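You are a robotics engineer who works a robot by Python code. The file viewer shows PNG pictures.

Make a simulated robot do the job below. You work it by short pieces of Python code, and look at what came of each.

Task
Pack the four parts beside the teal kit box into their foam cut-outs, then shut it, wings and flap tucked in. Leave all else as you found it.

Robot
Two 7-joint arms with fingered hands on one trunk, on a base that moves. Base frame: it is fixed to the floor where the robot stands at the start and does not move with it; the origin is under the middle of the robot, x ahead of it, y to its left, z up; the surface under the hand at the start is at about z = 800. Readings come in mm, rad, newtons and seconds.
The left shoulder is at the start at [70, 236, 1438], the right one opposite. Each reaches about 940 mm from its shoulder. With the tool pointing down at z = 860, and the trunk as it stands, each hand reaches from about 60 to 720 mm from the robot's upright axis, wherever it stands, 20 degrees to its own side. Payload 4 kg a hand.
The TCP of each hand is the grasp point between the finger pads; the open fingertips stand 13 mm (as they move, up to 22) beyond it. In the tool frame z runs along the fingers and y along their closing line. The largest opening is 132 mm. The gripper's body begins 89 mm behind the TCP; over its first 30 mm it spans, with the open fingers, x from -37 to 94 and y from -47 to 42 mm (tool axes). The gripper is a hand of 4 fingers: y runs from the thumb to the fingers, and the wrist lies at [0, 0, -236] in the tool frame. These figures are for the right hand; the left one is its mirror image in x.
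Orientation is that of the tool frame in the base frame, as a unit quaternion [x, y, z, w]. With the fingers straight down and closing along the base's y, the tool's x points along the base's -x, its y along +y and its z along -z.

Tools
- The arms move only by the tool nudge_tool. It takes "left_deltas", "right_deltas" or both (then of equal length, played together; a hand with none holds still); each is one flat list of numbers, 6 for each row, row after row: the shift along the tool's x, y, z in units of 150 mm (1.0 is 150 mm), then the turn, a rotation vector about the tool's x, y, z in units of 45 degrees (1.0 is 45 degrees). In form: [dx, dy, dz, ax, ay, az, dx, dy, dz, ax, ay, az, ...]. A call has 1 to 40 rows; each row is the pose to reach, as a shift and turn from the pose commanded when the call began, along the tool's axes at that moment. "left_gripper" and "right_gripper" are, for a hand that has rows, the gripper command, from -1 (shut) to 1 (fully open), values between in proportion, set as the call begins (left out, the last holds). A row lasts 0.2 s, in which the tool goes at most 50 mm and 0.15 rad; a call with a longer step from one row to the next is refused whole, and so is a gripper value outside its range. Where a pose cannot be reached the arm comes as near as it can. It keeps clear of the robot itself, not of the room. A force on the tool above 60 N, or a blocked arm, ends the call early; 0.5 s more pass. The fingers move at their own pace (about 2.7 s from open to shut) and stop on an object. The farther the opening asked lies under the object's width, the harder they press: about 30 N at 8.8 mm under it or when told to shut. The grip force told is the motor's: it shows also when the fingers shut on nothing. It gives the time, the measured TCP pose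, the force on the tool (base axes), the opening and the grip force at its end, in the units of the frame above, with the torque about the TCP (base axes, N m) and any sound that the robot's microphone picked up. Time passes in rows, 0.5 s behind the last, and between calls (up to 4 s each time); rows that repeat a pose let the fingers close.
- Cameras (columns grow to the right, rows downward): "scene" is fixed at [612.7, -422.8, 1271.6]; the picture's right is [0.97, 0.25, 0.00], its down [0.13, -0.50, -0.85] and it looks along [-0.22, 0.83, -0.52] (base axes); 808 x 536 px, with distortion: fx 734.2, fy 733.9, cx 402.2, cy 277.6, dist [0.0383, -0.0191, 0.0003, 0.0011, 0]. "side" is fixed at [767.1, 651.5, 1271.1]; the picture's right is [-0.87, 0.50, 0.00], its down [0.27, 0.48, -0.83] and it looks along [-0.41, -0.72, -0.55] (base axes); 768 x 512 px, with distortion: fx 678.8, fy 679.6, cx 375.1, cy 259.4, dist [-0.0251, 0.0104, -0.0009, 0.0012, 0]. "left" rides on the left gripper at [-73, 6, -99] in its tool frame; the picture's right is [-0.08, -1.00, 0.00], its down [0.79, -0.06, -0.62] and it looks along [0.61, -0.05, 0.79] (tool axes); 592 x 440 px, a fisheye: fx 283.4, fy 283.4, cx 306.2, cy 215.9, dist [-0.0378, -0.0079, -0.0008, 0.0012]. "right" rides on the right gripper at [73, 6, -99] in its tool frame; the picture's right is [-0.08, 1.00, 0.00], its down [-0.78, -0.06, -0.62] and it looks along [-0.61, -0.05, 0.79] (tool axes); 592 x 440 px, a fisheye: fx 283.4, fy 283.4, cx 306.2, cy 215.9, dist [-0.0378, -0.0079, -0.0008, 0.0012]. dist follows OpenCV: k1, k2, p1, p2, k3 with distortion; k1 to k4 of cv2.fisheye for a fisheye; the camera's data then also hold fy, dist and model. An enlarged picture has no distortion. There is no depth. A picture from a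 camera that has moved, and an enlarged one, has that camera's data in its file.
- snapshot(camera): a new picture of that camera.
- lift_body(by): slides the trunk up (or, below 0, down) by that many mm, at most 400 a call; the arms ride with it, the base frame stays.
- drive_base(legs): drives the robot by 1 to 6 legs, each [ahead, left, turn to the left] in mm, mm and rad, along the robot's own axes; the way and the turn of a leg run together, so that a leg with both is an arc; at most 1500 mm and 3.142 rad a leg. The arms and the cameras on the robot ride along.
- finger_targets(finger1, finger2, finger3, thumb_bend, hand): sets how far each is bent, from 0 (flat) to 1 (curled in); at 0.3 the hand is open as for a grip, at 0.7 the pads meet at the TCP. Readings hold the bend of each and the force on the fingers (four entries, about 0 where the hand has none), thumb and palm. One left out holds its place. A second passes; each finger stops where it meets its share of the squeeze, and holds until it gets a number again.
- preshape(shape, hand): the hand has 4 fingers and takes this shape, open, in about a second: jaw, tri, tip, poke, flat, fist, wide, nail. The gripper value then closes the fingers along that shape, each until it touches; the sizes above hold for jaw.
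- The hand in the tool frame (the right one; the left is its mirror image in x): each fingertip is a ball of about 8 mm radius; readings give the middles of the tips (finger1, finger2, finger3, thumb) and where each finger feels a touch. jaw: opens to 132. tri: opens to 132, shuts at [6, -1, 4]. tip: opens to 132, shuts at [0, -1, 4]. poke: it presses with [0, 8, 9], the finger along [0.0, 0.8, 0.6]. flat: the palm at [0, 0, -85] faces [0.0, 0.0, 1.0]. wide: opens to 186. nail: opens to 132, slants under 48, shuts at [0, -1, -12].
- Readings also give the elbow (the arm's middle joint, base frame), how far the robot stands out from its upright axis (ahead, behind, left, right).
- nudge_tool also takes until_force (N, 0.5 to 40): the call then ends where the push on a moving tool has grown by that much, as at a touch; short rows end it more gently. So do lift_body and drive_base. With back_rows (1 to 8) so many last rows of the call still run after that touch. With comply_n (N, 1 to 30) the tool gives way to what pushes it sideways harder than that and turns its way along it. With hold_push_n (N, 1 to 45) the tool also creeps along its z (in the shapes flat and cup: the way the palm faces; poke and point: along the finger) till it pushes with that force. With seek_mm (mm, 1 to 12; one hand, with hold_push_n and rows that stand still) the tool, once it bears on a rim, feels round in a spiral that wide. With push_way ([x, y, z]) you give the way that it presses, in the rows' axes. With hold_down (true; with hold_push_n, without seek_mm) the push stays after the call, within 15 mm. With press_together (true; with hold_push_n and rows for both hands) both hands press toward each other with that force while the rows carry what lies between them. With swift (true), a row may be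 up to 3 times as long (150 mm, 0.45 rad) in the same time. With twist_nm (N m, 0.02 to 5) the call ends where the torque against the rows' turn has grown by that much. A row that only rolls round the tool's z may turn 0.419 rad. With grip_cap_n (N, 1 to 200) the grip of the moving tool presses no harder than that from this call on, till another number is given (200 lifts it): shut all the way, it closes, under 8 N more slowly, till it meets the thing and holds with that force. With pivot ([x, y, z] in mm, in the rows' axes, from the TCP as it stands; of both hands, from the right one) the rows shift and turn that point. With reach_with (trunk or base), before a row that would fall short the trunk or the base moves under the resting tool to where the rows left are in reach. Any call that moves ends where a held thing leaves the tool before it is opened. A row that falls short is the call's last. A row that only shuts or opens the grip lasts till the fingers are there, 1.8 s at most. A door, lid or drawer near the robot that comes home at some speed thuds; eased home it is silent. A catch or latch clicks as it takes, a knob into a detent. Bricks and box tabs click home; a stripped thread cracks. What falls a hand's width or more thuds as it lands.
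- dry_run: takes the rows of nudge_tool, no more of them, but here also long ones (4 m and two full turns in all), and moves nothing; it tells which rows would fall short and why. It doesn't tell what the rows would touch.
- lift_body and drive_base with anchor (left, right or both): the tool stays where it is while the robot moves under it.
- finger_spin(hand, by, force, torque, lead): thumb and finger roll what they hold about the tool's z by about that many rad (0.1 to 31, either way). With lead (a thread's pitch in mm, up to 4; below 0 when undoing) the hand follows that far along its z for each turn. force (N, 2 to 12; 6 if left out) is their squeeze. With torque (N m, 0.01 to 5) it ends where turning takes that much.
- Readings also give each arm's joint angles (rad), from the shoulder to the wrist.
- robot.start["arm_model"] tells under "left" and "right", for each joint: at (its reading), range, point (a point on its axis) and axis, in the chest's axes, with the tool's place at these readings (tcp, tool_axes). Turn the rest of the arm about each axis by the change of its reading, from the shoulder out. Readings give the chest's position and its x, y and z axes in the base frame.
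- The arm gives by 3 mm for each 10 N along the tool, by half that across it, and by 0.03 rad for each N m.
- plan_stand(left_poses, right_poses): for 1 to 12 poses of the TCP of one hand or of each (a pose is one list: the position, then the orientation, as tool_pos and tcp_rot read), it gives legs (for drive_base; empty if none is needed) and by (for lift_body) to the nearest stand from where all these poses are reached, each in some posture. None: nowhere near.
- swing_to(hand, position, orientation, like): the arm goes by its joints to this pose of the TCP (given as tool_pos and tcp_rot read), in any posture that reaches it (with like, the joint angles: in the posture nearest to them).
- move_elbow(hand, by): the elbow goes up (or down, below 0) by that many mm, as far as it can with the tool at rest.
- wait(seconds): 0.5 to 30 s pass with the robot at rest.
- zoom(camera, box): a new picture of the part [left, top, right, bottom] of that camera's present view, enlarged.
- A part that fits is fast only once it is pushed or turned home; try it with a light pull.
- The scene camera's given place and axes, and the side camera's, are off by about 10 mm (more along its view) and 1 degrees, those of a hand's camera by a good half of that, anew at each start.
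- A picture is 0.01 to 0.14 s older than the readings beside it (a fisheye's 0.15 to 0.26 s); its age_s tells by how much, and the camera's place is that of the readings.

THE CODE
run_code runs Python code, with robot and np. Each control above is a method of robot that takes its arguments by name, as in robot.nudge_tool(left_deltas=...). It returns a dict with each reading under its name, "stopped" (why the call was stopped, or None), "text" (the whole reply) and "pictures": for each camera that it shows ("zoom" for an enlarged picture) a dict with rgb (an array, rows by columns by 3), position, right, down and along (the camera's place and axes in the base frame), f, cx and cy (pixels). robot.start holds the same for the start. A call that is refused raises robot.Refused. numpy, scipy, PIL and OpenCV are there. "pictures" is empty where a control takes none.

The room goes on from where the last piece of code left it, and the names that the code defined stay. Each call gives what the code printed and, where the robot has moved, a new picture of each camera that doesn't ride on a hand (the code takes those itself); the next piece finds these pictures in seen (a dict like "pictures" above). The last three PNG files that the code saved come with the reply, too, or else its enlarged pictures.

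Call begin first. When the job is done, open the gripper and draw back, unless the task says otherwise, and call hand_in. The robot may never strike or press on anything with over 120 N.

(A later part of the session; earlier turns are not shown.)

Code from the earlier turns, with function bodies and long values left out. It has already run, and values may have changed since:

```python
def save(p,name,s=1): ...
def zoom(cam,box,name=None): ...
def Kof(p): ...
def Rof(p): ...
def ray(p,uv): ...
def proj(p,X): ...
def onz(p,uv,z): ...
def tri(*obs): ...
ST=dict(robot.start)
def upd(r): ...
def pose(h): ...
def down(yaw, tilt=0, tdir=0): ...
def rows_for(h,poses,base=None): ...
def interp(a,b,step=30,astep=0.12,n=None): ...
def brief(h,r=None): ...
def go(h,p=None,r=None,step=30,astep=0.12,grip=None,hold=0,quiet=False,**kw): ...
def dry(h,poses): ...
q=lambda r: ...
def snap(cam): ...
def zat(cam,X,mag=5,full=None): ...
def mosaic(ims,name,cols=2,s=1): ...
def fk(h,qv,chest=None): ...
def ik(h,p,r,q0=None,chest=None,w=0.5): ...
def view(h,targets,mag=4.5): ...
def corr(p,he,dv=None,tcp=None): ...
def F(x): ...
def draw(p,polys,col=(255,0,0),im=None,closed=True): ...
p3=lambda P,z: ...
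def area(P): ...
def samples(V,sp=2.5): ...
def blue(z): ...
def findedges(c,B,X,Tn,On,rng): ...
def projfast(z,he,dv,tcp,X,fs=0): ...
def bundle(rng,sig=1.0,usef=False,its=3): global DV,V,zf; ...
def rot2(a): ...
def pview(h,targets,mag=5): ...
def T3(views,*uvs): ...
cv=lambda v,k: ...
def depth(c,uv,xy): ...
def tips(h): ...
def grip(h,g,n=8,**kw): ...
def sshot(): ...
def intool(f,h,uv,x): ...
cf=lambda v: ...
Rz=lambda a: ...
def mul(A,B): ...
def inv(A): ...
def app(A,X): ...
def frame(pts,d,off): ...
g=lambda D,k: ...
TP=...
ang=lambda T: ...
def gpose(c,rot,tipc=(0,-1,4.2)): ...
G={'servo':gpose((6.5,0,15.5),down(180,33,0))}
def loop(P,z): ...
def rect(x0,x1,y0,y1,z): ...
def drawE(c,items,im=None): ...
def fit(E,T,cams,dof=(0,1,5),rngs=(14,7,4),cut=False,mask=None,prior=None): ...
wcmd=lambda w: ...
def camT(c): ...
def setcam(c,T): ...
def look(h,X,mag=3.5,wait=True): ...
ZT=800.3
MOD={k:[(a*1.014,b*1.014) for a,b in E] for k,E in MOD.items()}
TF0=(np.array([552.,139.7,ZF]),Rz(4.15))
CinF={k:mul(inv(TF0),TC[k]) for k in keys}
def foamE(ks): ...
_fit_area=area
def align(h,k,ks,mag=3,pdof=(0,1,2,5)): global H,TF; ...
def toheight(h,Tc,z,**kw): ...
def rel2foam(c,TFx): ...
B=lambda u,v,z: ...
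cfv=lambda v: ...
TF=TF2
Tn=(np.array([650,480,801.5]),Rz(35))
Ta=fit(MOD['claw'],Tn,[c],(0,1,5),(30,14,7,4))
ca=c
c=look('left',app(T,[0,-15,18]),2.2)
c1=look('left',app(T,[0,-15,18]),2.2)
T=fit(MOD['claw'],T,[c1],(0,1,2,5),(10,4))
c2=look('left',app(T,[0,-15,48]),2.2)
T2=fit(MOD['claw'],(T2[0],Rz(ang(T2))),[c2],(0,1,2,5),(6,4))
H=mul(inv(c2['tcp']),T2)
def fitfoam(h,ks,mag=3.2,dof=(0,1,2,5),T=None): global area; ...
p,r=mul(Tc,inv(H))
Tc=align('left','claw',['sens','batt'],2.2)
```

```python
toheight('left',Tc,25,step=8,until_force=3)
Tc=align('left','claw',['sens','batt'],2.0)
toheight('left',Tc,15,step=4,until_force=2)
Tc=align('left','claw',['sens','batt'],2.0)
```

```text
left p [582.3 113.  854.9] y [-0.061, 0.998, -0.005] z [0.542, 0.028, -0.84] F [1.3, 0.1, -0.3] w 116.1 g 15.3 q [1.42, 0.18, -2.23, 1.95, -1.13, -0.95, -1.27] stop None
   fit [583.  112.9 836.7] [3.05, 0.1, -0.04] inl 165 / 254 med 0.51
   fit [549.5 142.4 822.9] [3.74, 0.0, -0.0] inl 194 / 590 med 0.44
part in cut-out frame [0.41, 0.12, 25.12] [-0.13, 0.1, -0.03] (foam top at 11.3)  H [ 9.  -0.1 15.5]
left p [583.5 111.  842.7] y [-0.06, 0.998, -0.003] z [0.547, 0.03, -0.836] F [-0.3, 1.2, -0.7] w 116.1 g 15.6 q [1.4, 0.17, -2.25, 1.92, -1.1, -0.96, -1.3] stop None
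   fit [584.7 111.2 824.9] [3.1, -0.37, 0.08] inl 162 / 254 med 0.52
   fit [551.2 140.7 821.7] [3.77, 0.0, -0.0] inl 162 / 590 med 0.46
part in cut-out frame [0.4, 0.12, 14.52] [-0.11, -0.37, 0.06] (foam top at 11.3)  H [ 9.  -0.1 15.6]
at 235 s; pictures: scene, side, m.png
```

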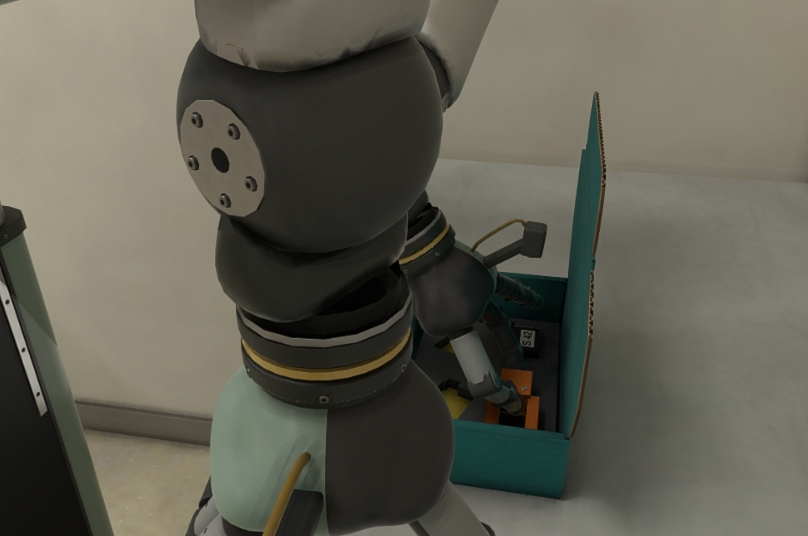

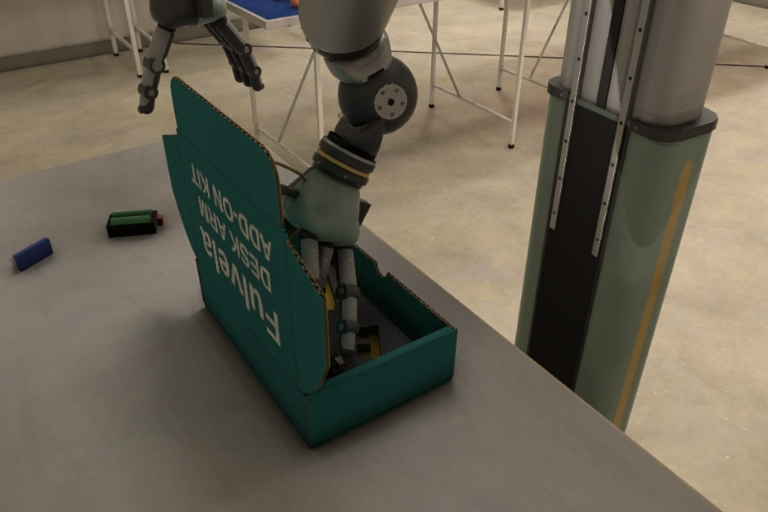

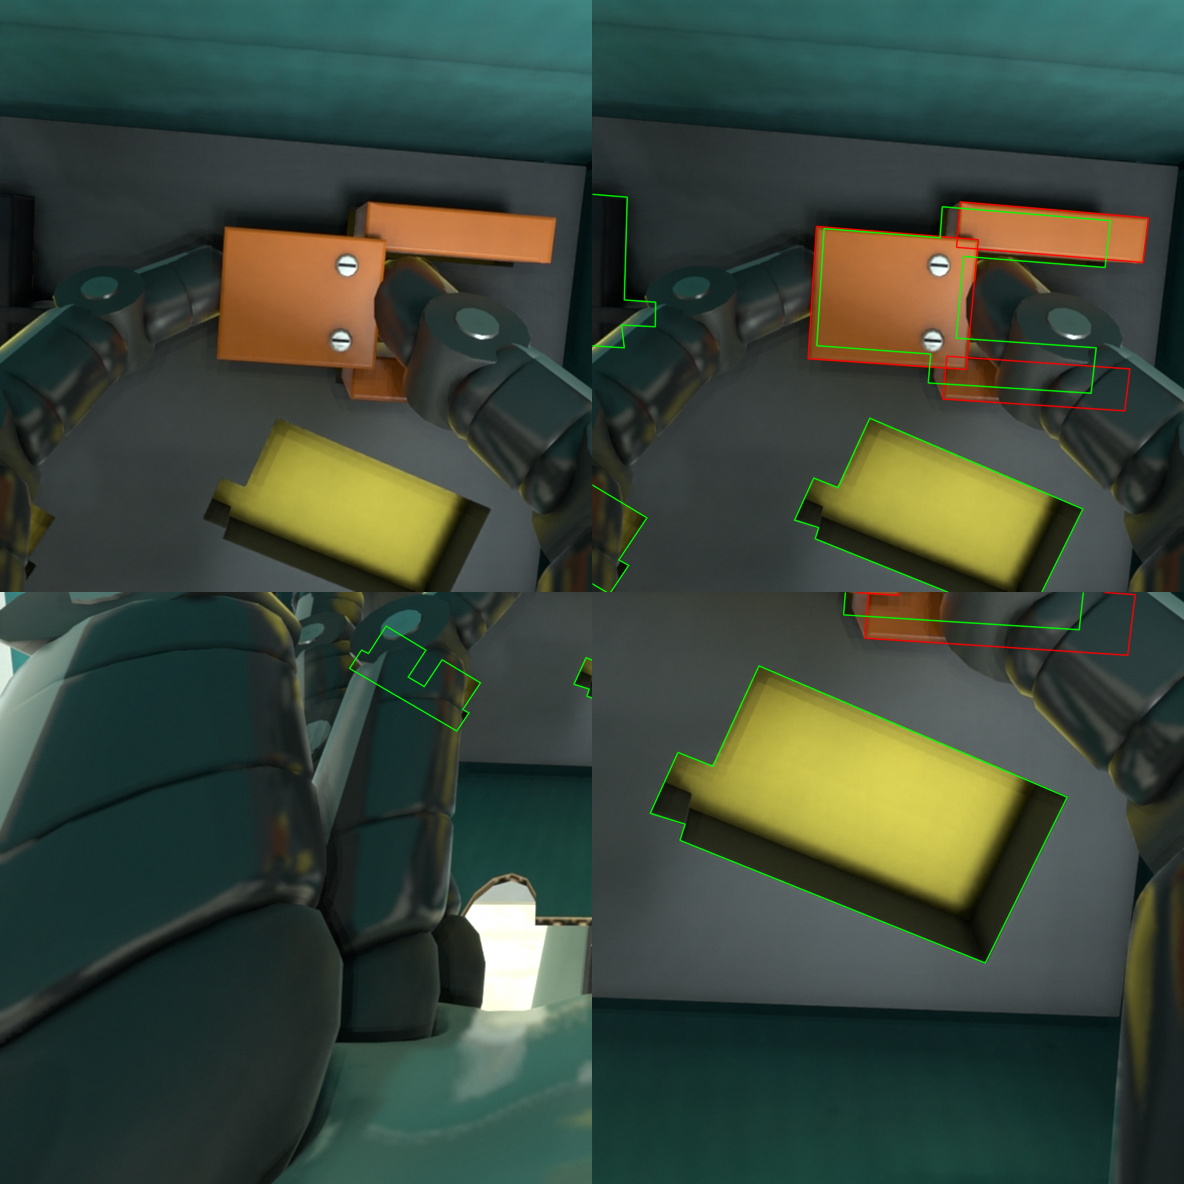

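```python
toheight('left',Tc,5.5,step=1,until_force=1.8)
Tc=align('left','claw',['batt'],2.0); tips('left')
```

```text
left p [581.8 111.7 838. ] y [-0.063, 0.998, -0.004] z [0.544, 0.031, -0.838] F [0.3, -0.3, -0.4] w 116.2 g 16.3 q [1.35, 0.2, -2.21, 1.9, -1.1, -0.99, -1.35] stop stopped in row 8 (left hand): the force on the tool changed by as much as was asked; the commanded pose now lies on the row's line, as far along as the tool got
   fit [582.7 111.5 820.1] [3.16, -0.04, 0.04] inl 160 / 254 med 0.53
   fit [549.8 141.3 821.7] [3.64, 0.0, -0.0] inl 155 / 167 med 0.49
part in cut-out frame [-0.06, -0.1, 9.62] [0.08, -0.04, 0.04] (foam top at 11.3)  H [ 9.  -0.  15.5]
  bend [0.0, 0.62, 0.01, 0.61] w 116.2 tips [[-23.1, 104.3, -13.8], [-0.8, 20.9, 5.2], [22.6, 103.6, -13.1], [0.6, -23.4, 3.2]] ff [0.1, 15.9, 0.1, 0.1, 16.4, 0.0] g 16.3 fingers
at 238 s; pictures: scene, side, m.png
```

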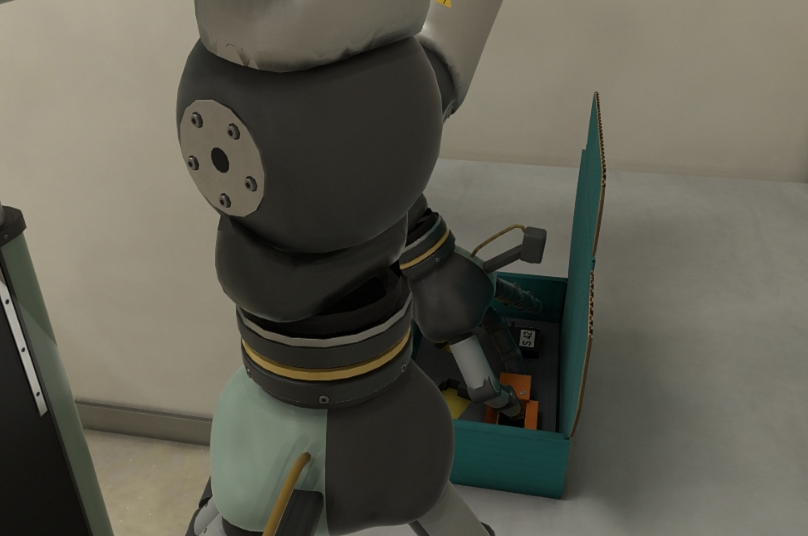

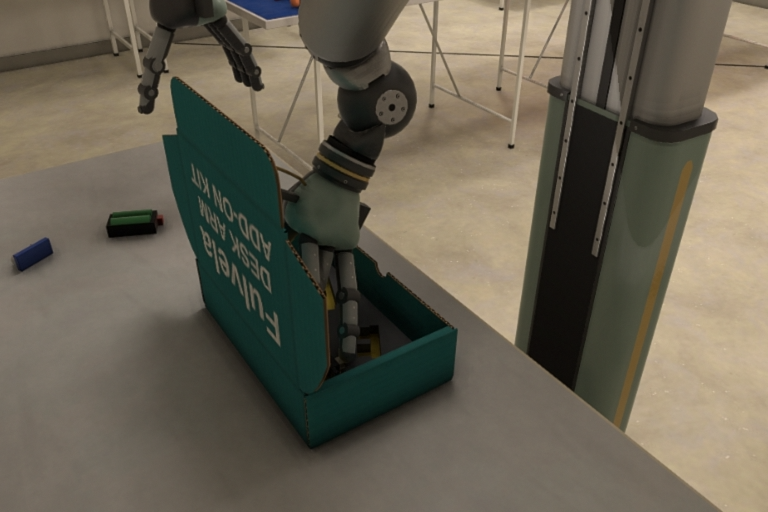

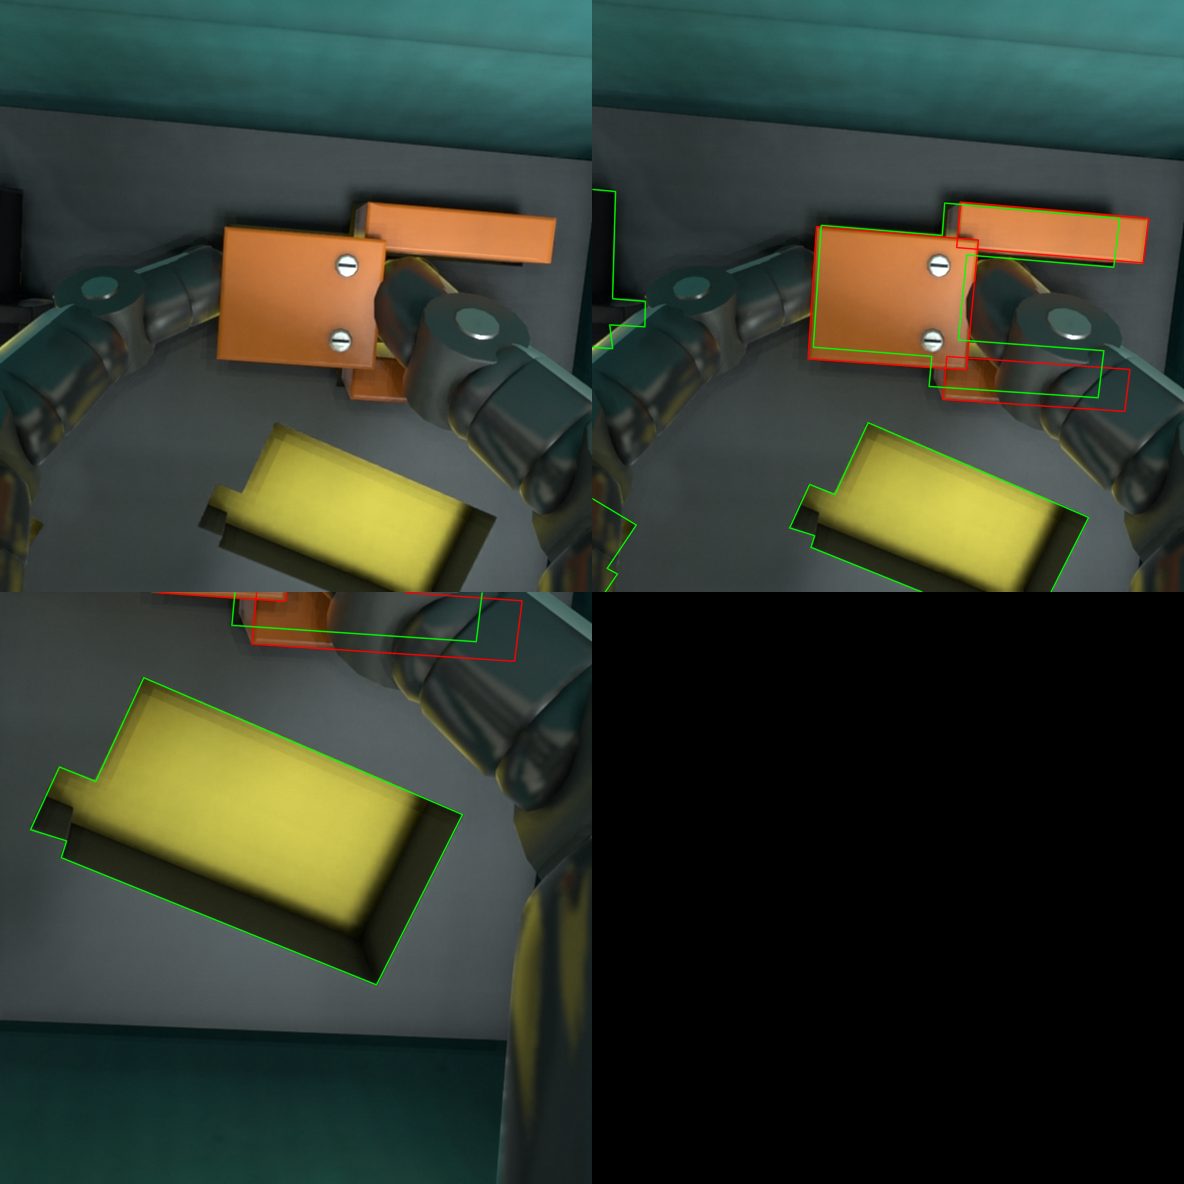

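```python
toheight('left',Tc,6,step=1,until_force=3)
Tc=align('left','claw',['batt'],2.0); tips('left'); brief('left')
```

```text
left p [584.1 111.4 837.2] y [-0.065, 0.998, -0.005] z [0.542, 0.032, -0.84] F [0.4, 0.0, 0.7] w 116.1 g 15.2 q [1.35, 0.2, -2.21, 1.9, -1.1, -0.98, -1.35] stop stopped in row 3 (left hand): the force on the tool changed by as much as was asked; the commanded pose now lies on the row's line, as far along as the tool got
   fit [585.  110.8 819.4] [3.18, -0.04, 0.12] inl 165 / 254 med 0.57
   fit [551.5 141.1 821. ] [3.84, 0.0, -0.0] inl 150 / 167 med 0.47
part in cut-out frame [0.34, -0.75, 9.63] [-0.1, -0.04, 0.12] (foam top at 11.3)  H [ 9.  -0.5 15.4]
  bend [0.0, 0.63, 0.01, 0.6] w 116.1 tips [[-23.1, 104.3, -13.8], [-0.8, 20.9, 5.2], [22.6, 103.6, -13.1], [-0.7, -25.2, 3.1]] ff [0.1, 15.3, 0.0, 0.0, 16.1, 0.0] g 15.9 fingers
left p [584.1 111.3 837.2] y [-0.066, 0.998, -0.003] z [0.544, 0.034, -0.838] F [0.2, 0.6, -0.1] w 116.1 g 15.9 q [1.35, 0.2, -2.21, 1.9, -1.1, -0.98, -1.35] stop None
at 239 s; pictures: scene, side, m.png
```

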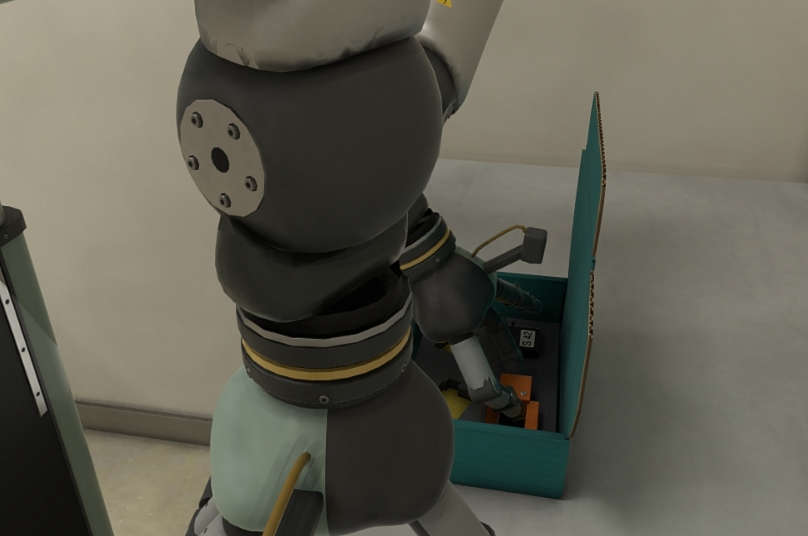

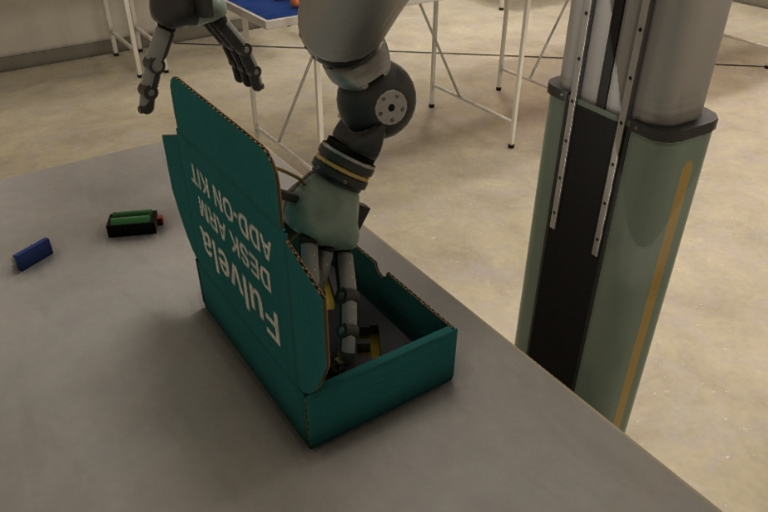

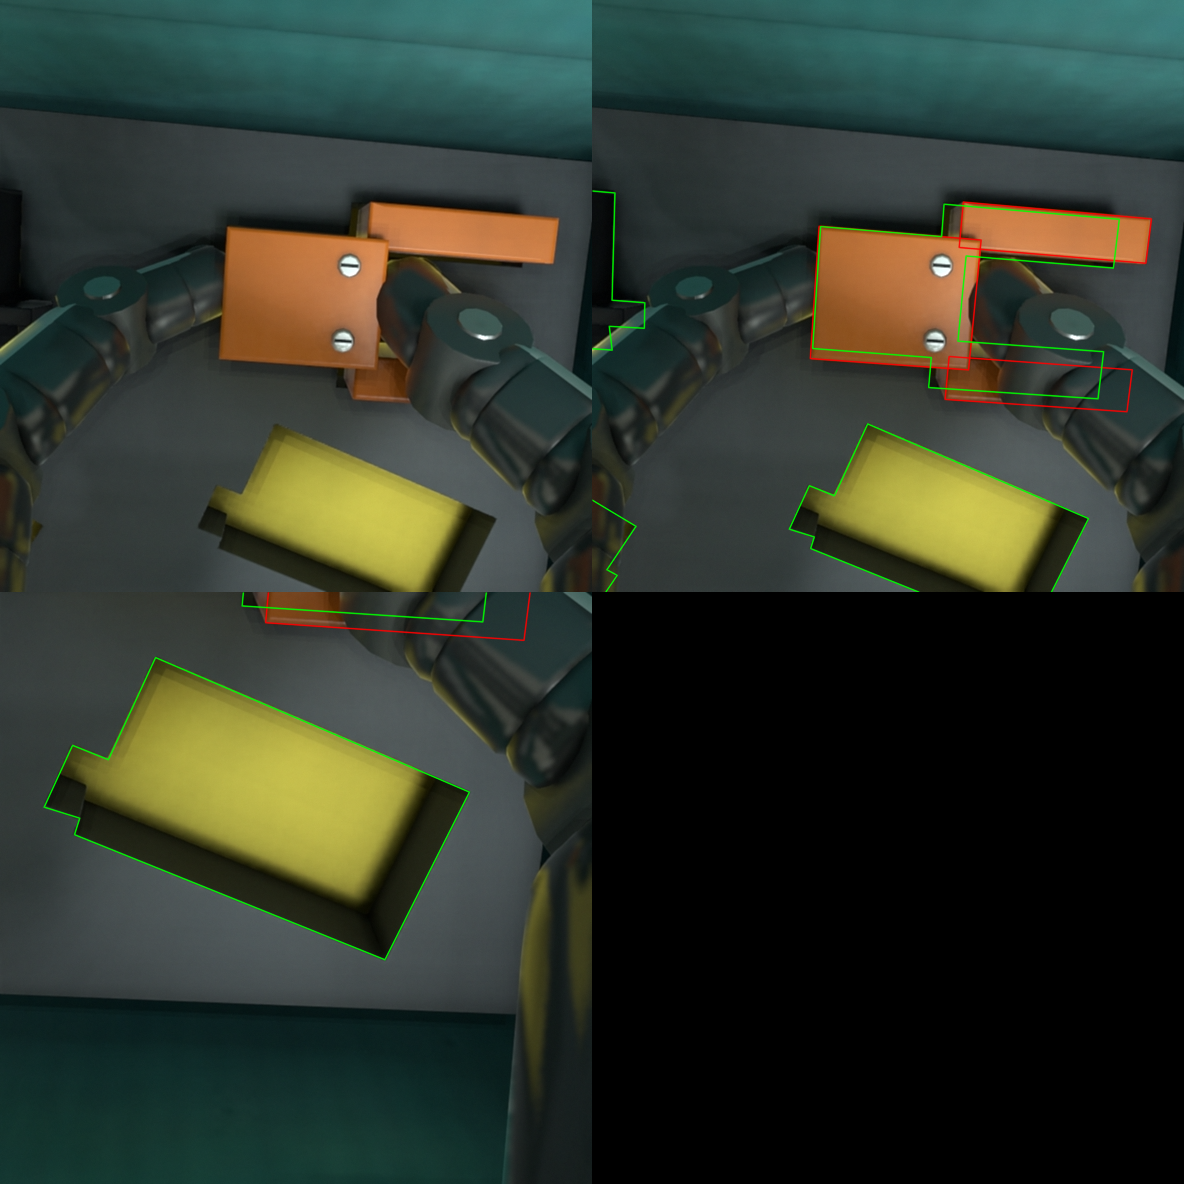

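```python
go('right',(400,-260,980),down(90),quiet=True)
zoom('scene',[450,330,590,440],'a.png'); zoom('scene',[440,250,590,370],'b.png'); zoom('side',[290,280,410,390],'c.png')
```

```text
at 242 s; pictures: scene, side, a.png, b.png, c.png
```

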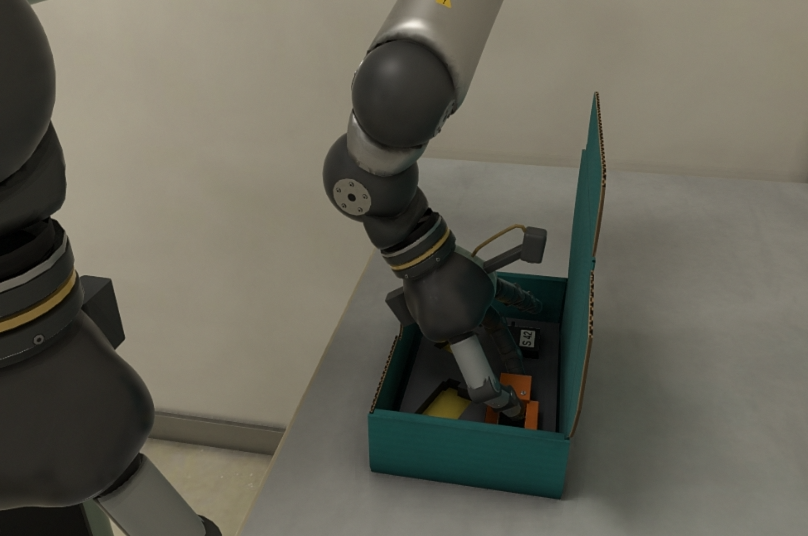

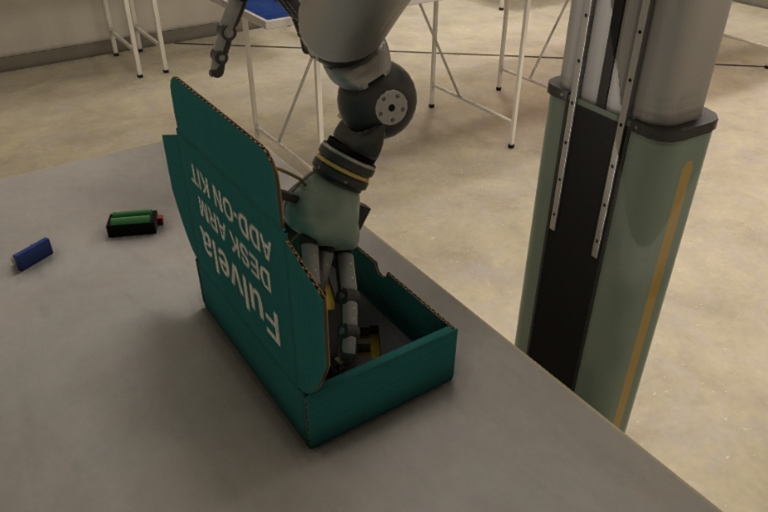

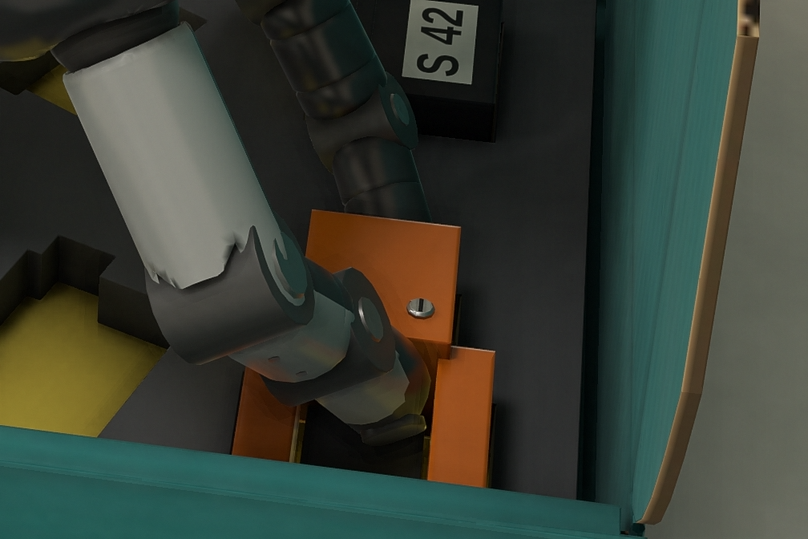

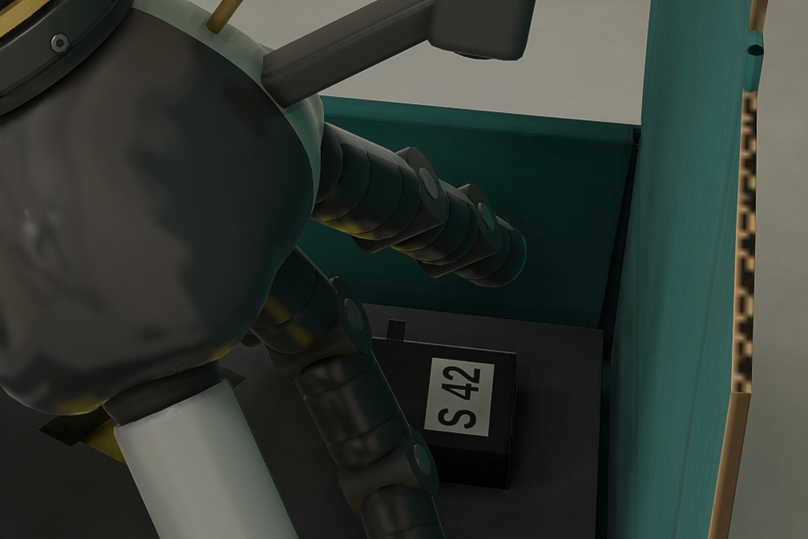

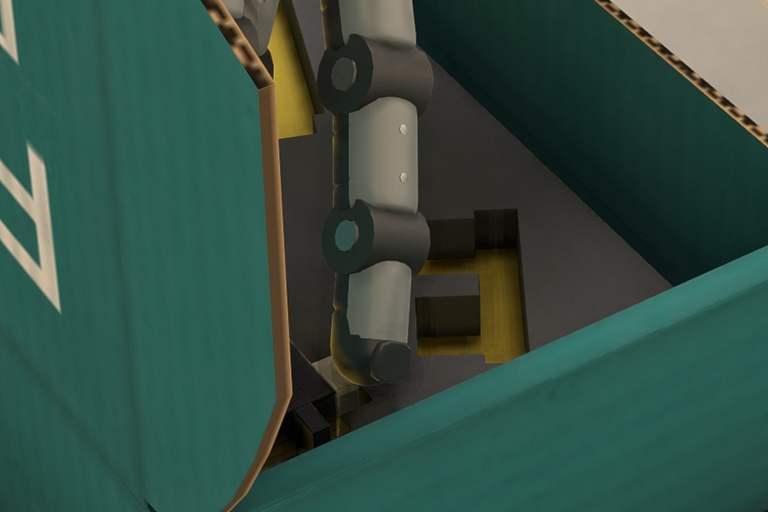

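```python
upd(robot.finger_targets(finger2=0.575,thumb_bend=0.57,hand='left')); tips('left'); brief('left')
upd(robot.wait(seconds=1))
c=look('left',app(Tc,[0,-15,18]),2.0); T=fit(MOD['claw'],Tc,[c],(0,1,2,5)); print(mul(inv(Tc),T)[0])
go('left',pose('left')[0]+[0,0,25],step=5,until_force=4)
go('left',pose('left')[0]+[-10,0,50],step=15,quiet=True)
go('left',(500,135,935),down(0,20,0),step=20)
c2=look('left',app(Tc,[0,-15,18]),3)
mosaic([drawE(c,[(MOD['claw'],T,(0,0,255))]),c2],'m.png')
go('left',(480,420,1000),down(45),step=30,quiet=True)
upd(robot.preshape(shape='jaw',hand='left'))
zoom('scene',[400,300,590,440],'a.png')
```

```text
bend [0.0, 0.57, 0.0, 0.56] w 124.9 tips [[-23.1, 104.3, -13.8], [-0.4, 30.1, 5.3], [22.9, 104.2, -13.7], [0.1, -32.6, 4.4]] ff [0.1, 1.2, 0.1, 0.1, 0.8, 0.0] g 1.5 fingers
left p [582.4 112.2 838. ] y [-0.063, 0.998, -0.006] z [0.544, 0.029, -0.839] F [-1.0, -1.1, 3.0] w 124.9 g 1.5 q [1.36, 0.21, -2.2, 1.92, -1.12, -0.98, -1.34] stop None
   fit [584.5 110.7 813.3] [3.92, 0.0, -0.0] inl 175 / 254 med 0.5
[-0.2 -0.8  3.6]
left p [582.7 113.  862.1] y [-0.065, 0.998, -0.005] z [0.544, 0.032, -0.839] F [-0.8, -0.7, 0.9] w 124.7 g 0.0 q [1.4, 0.22, -2.16, 1.98, -1.22, -0.96, -1.26] stop None
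left p [500.5 134.  937.3] y [-0.003, 1.0, 0.004] z [0.339, 0.004, -0.941] F [0.7, 0.7, -0.5] w 124.7 g 0.1 q [1.7, 0.24, -2.16, 2.35, -1.24, -0.6, -1.06] stop None
at 253 s; pictures: scene, side, m.png, a.png
```

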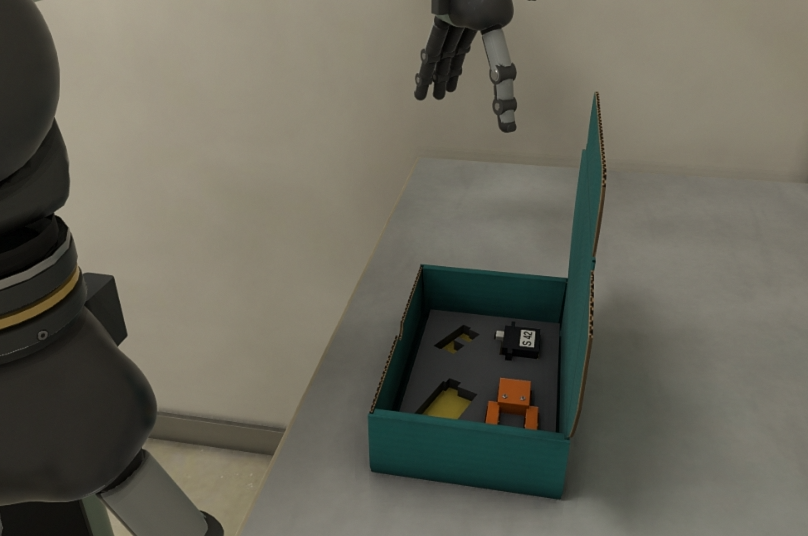

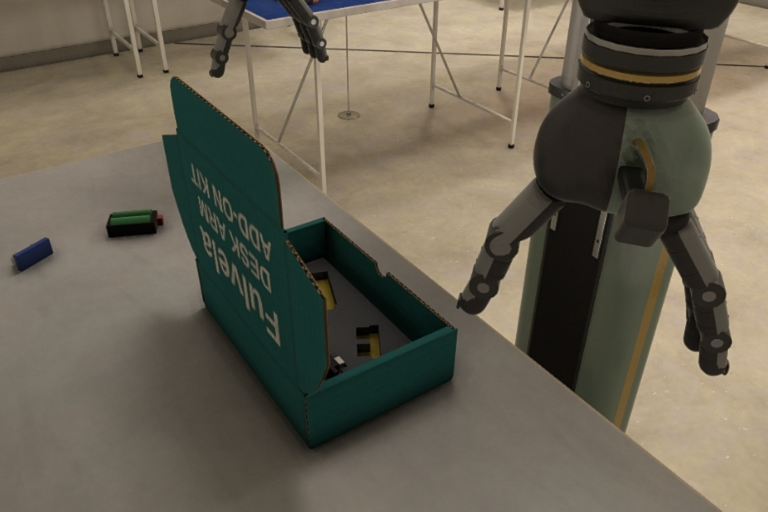

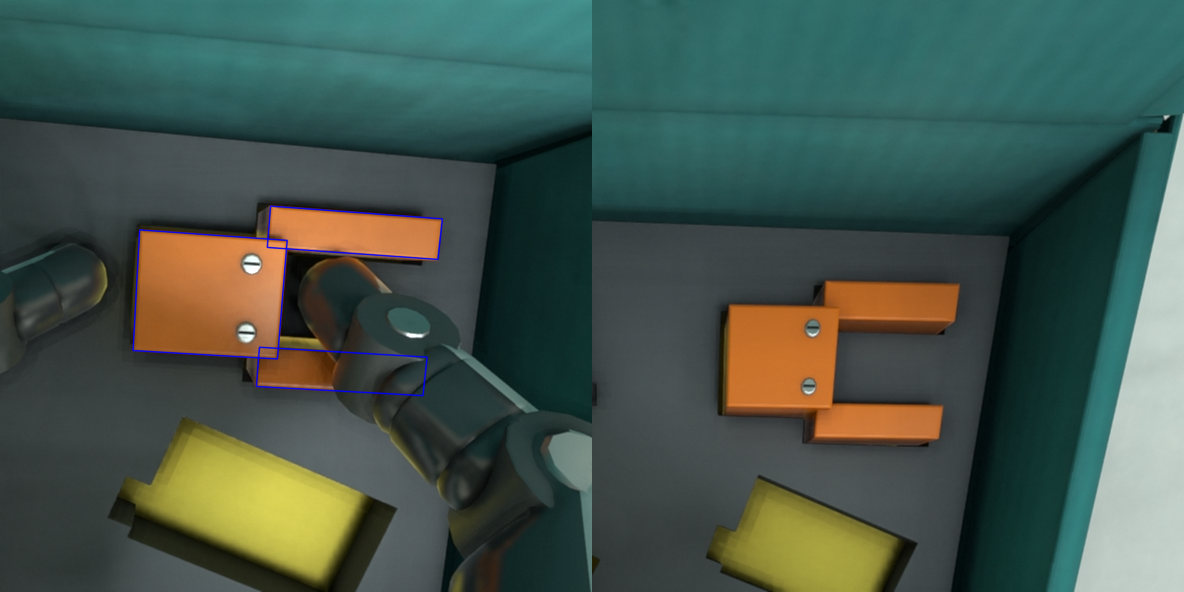

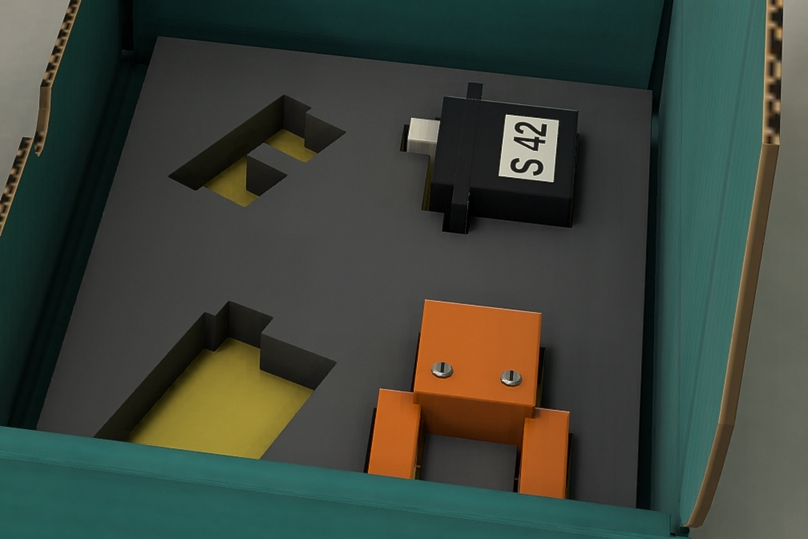

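```python
TP['batt']=(np.r_[TP['batt'][0][:2],ZT],TP['batt'][1])
go('right',(560,-230,930),down(160),quiet=True)
upd(robot.finger_targets(finger1=.675,finger2=.675,finger3=.675,thumb_bend=.55,hand='right')); upd(robot.wait(seconds=2)); tips('right')
go('right',(560,-230,830),down(160),quiet=True)
go('right',(560,-230,808),down(160),step=1.5,until_force=3); tips('right')
go('right',(560,-230,860),down(160),quiet=True)
upd(robot.finger_targets(finger1=.635,finger2=.635,finger3=.635,thumb_bend=.51,hand='right')); upd(robot.wait(seconds=1)); tips('right')
G['batt']=gpose((0,6,12),down(90),(0,-11.5,4.2))
p,r=mul(TP['batt'],G['batt']); go('right',p+[0,0,50],r,quiet=True); go('right',p+[0,0,30],r)
c=look('right',app(TP['batt'],[0,0,15]),2.5); T=fit(MOD['batt'],TP['batt'],[c],(0,1,5),(20,10,4))
save(drawE(c,[(MOD['batt'],T,(255,255,0))]),'m.png')
```

```text
bend [0.67, 0.67, 0.67, 0.55] w 43.8 tips [[22.5, 13.6, 6.1], [0.2, 13.5, 5.9], [-23.6, 13.1, 6.0], [-0.3, -40.9, 6.0]] ff [0.1, 0.0, 0.1, 0.0, 0.1, 0.0] g 0.0 fingers
right p [ 558.2 -229.2  815. ] y [-0.344, -0.939, -0.004] z [0.001, 0.004, -1.0] F [0.3, -0.3, 0.7] w 37.8 g 0.0 q [1.44, 0.82, -2.17, 1.83, -0.91, -0.25, -1.84] stop stopped in row 13 (right hand): the force on the tool changed by as much as was asked; the commanded pose now lies on the row's line, as far along as the tool got
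  bend [0.67, 0.67, 0.67, 0.55] w 37.8 tips [[23.7, 11.9, 5.6], [0.2, 13.5, 5.9], [-22.7, 13.6, 5.0], [0.1, -35.0, 4.3]] ff [0.0, 0.0, 0.0, 0.1, 0.0, 0.1] g 0.0 fingers
  bend [0.63, 0.63, 0.63, 0.51] w 48.9 tips [[23.1, 18.7, 6.1], [-0.6, 20.2, 4.9], [-23.2, 19.0, 4.8], [0.2, -40.5, 4.5]] ff [0.1, 0.0, 0.1, 0.1, 0.0, 0.0] g 0.1 fingers
right p [ 654.8 -193.9  845.4] y [-0.337, -0.941, -0.004] z [-0.001, 0.004, -1.0] F [0.4, -0.2, 1.3] w 48.9 g 0.1 q [1.5, 0.62, -2.1, 1.56, -0.99, -0.05, -1.86] stop None
   fit [ 663.2 -185.3  800.3] [69.58, 0.0, -0.0] inl 134 / 167 med 0.7
at 269 s; pictures: scene, side, m.png
```

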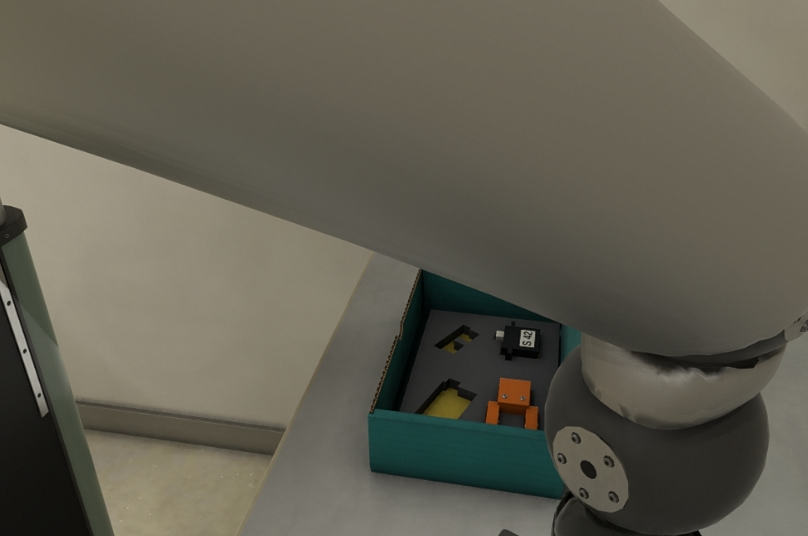

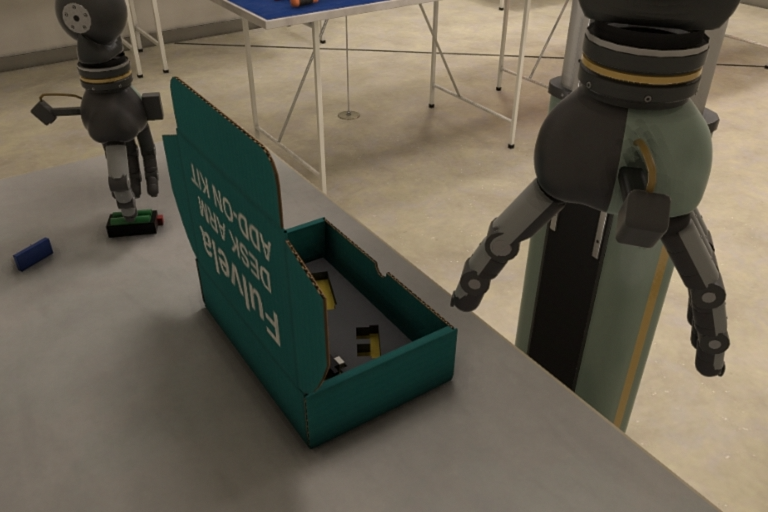

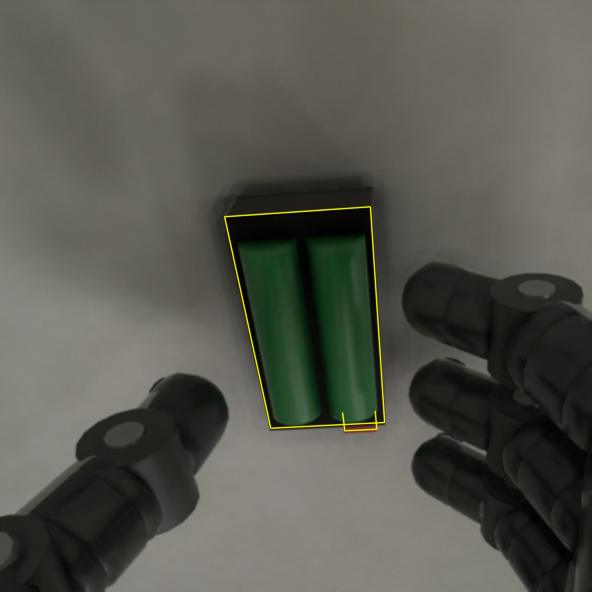

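```python
TP['batt']=T
G['batt']=gpose((0,6,12),down(-90),(0,-11,4.5))
p,r=mul(mul(TF,CinF['batt']),G['batt']); x,e,P=ik('right',p,r,[1.4,-0.1,-2.1,1.7,-1.1,-0.1,-2.7]); print(p,np.round(x,2).tolist(),round(e,1))
p,r=mul(TP['batt'],G['batt'])
go('right',(660,-200,880),down(70),quiet=True)
go('right',p+[0,0,60],r,quiet=True); go('right',p+[0,0,28],r)
c=look('right',app(TP['batt'],[0,0,15]),2.5); T=fit(MOD['batt'],TP['batt'],[c],(0,1,2,5),(20,10,4))
p,r=mul((np.r_[T[0][:2],800.6],T[1]),G['batt']); print(p)
save(drawE(c,[(MOD['batt'],T,(255,255,0))]),'m.png')
```

```text
[535.8  89.4 826.2] [1.44, -0.05, -2.13, 1.55, -1.02, -0.12, -2.81] 0.0
right p [ 662.1 -171.4  845.1] y [0.35, 0.937, -0.004] z [-0.001, -0.004, -1.0] F [-0.2, 0.7, 0.8] w 48.9 g 0.0 q [1.26, 0.62, -1.7, 1.47, -1.23, -0.22, 1.19] stop None
   fit [ 663.5 -185.6  801.6] [69.54, 0.0, -0.0] inl 164 / 167 med 0.24
[ 661.7 -173.2  817.1]
at 277 s; pictures: scene, side, m.png
```

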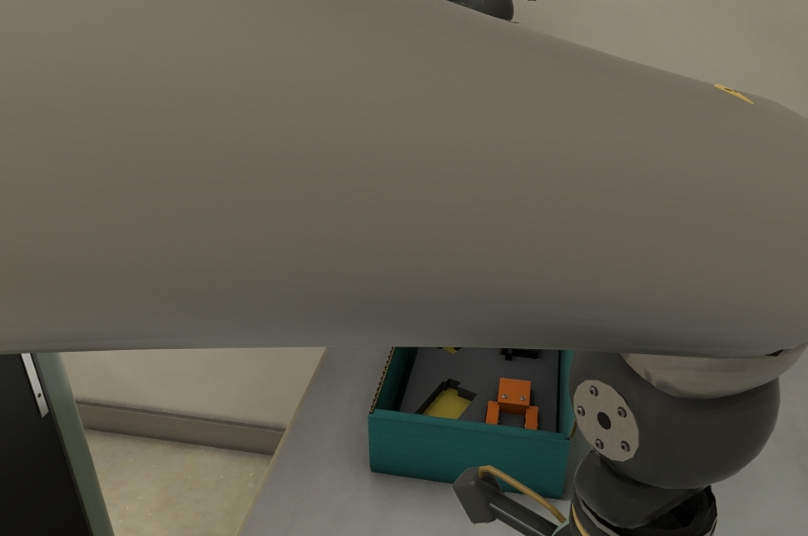

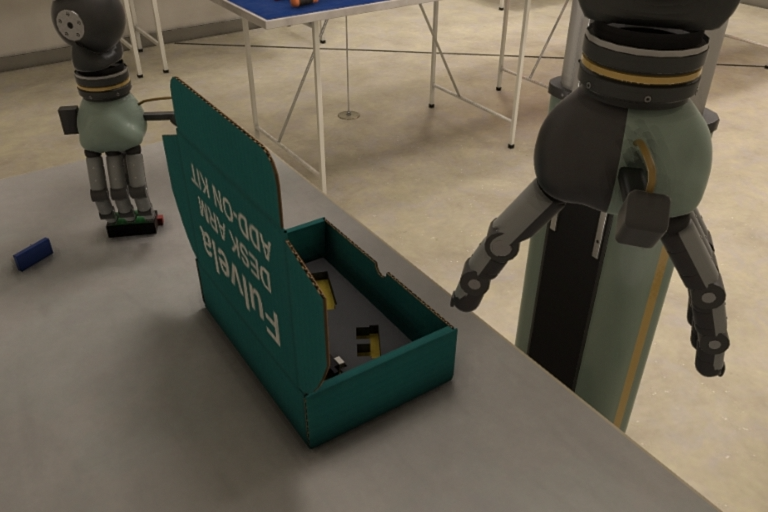

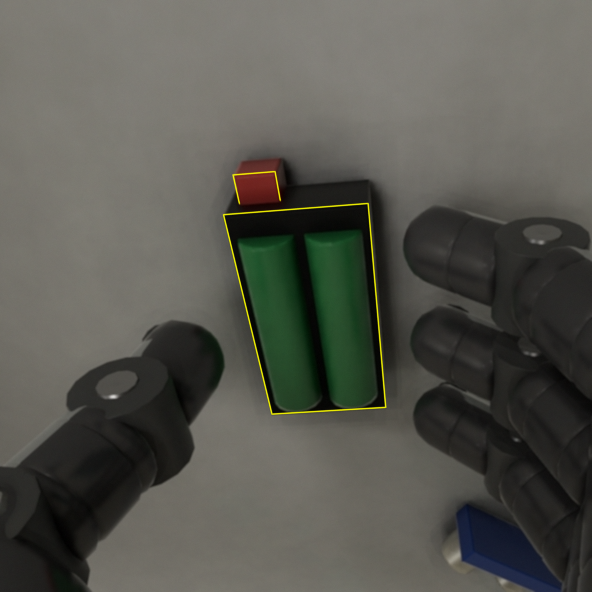

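```python
p[2]=818.4; go('right',p,r,step=6,until_force=4)
c=look('right',app(T,[0,0,15]),2.2); T=fit(MOD['batt'],T,[c],(0,1,2,5),(12,6,4)); print(mul(inv(c['tcp']),T)[0],inv(G['batt'])[0])
upd(robot.finger_targets(finger1=.73,finger2=.73,finger3=.73,thumb_bend=.62,hand='right')); tips('right'); upd(robot.wait(seconds=1)); tips('right'); brief('right')
c1=look('right',app(T,[0,0,15]),2.2); T=fit(MOD['batt'],T,[c1],(0,1,2,5),(20,10,4)); H=mul(inv(c1['tcp']),T); print(H[0])
mosaic([c,drawE(c1,[(MOD['batt'],T,(255,255,0))])],'m.png')
```

```text
right p [ 662.8 -173.1  818.9] y [0.35, 0.937, 0.003] z [-0.005, 0.005, -1.0] F [-0.4, 0.1, 0.1] w 48.9 g 0.1 q [1.22, 0.6, -1.72, 1.41, -1.18, -0.22, 1.14] stop None
   fit [ 664.1 -185.8  802.2] [69.61, 0.0, -0.0] inl 156 / 167 med 0.29
[ -5.7 -11.5  17. ] [ -6.  -11.   16.5]
  bend [0.67, 0.66, 0.67, 0.57] w 37.6 tips [[23.3, 14.7, 4.3], [-0.4, 14.1, 5.0], [-22.9, 13.2, 4.8], [-0.7, -32.9, 5.3]] ff [3.4, 2.5, 3.7, 0.1, 9.6, 0.1] g 9.7 fingers
  bend [0.67, 0.66, 0.67, 0.57] w 37.6 tips [[23.3, 14.7, 4.3], [-0.4, 14.1, 5.0], [-22.9, 13.2, 4.8], [-0.7, -32.9, 5.3]] ff [3.4, 2.5, 4.1, 0.0, 9.5, 0.0] g 9.0 fingers
right p [ 661.3 -172.8  819. ] y [0.35, 0.937, 0.003] z [-0.003, 0.005, -1.0] F [-0.2, 0.3, 2.5] w 37.6 g 9.0 q [1.22, 0.6, -1.72, 1.41, -1.18, -0.22, 1.14] stop None
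   fit [ 663.2 -183.6  801.1] [69.35, 0.0, -0.0] inl 141 / 167 med 0.4
[-5.7 -9.4 17.8]
at 281 s; pictures: scene, side, m.png
```

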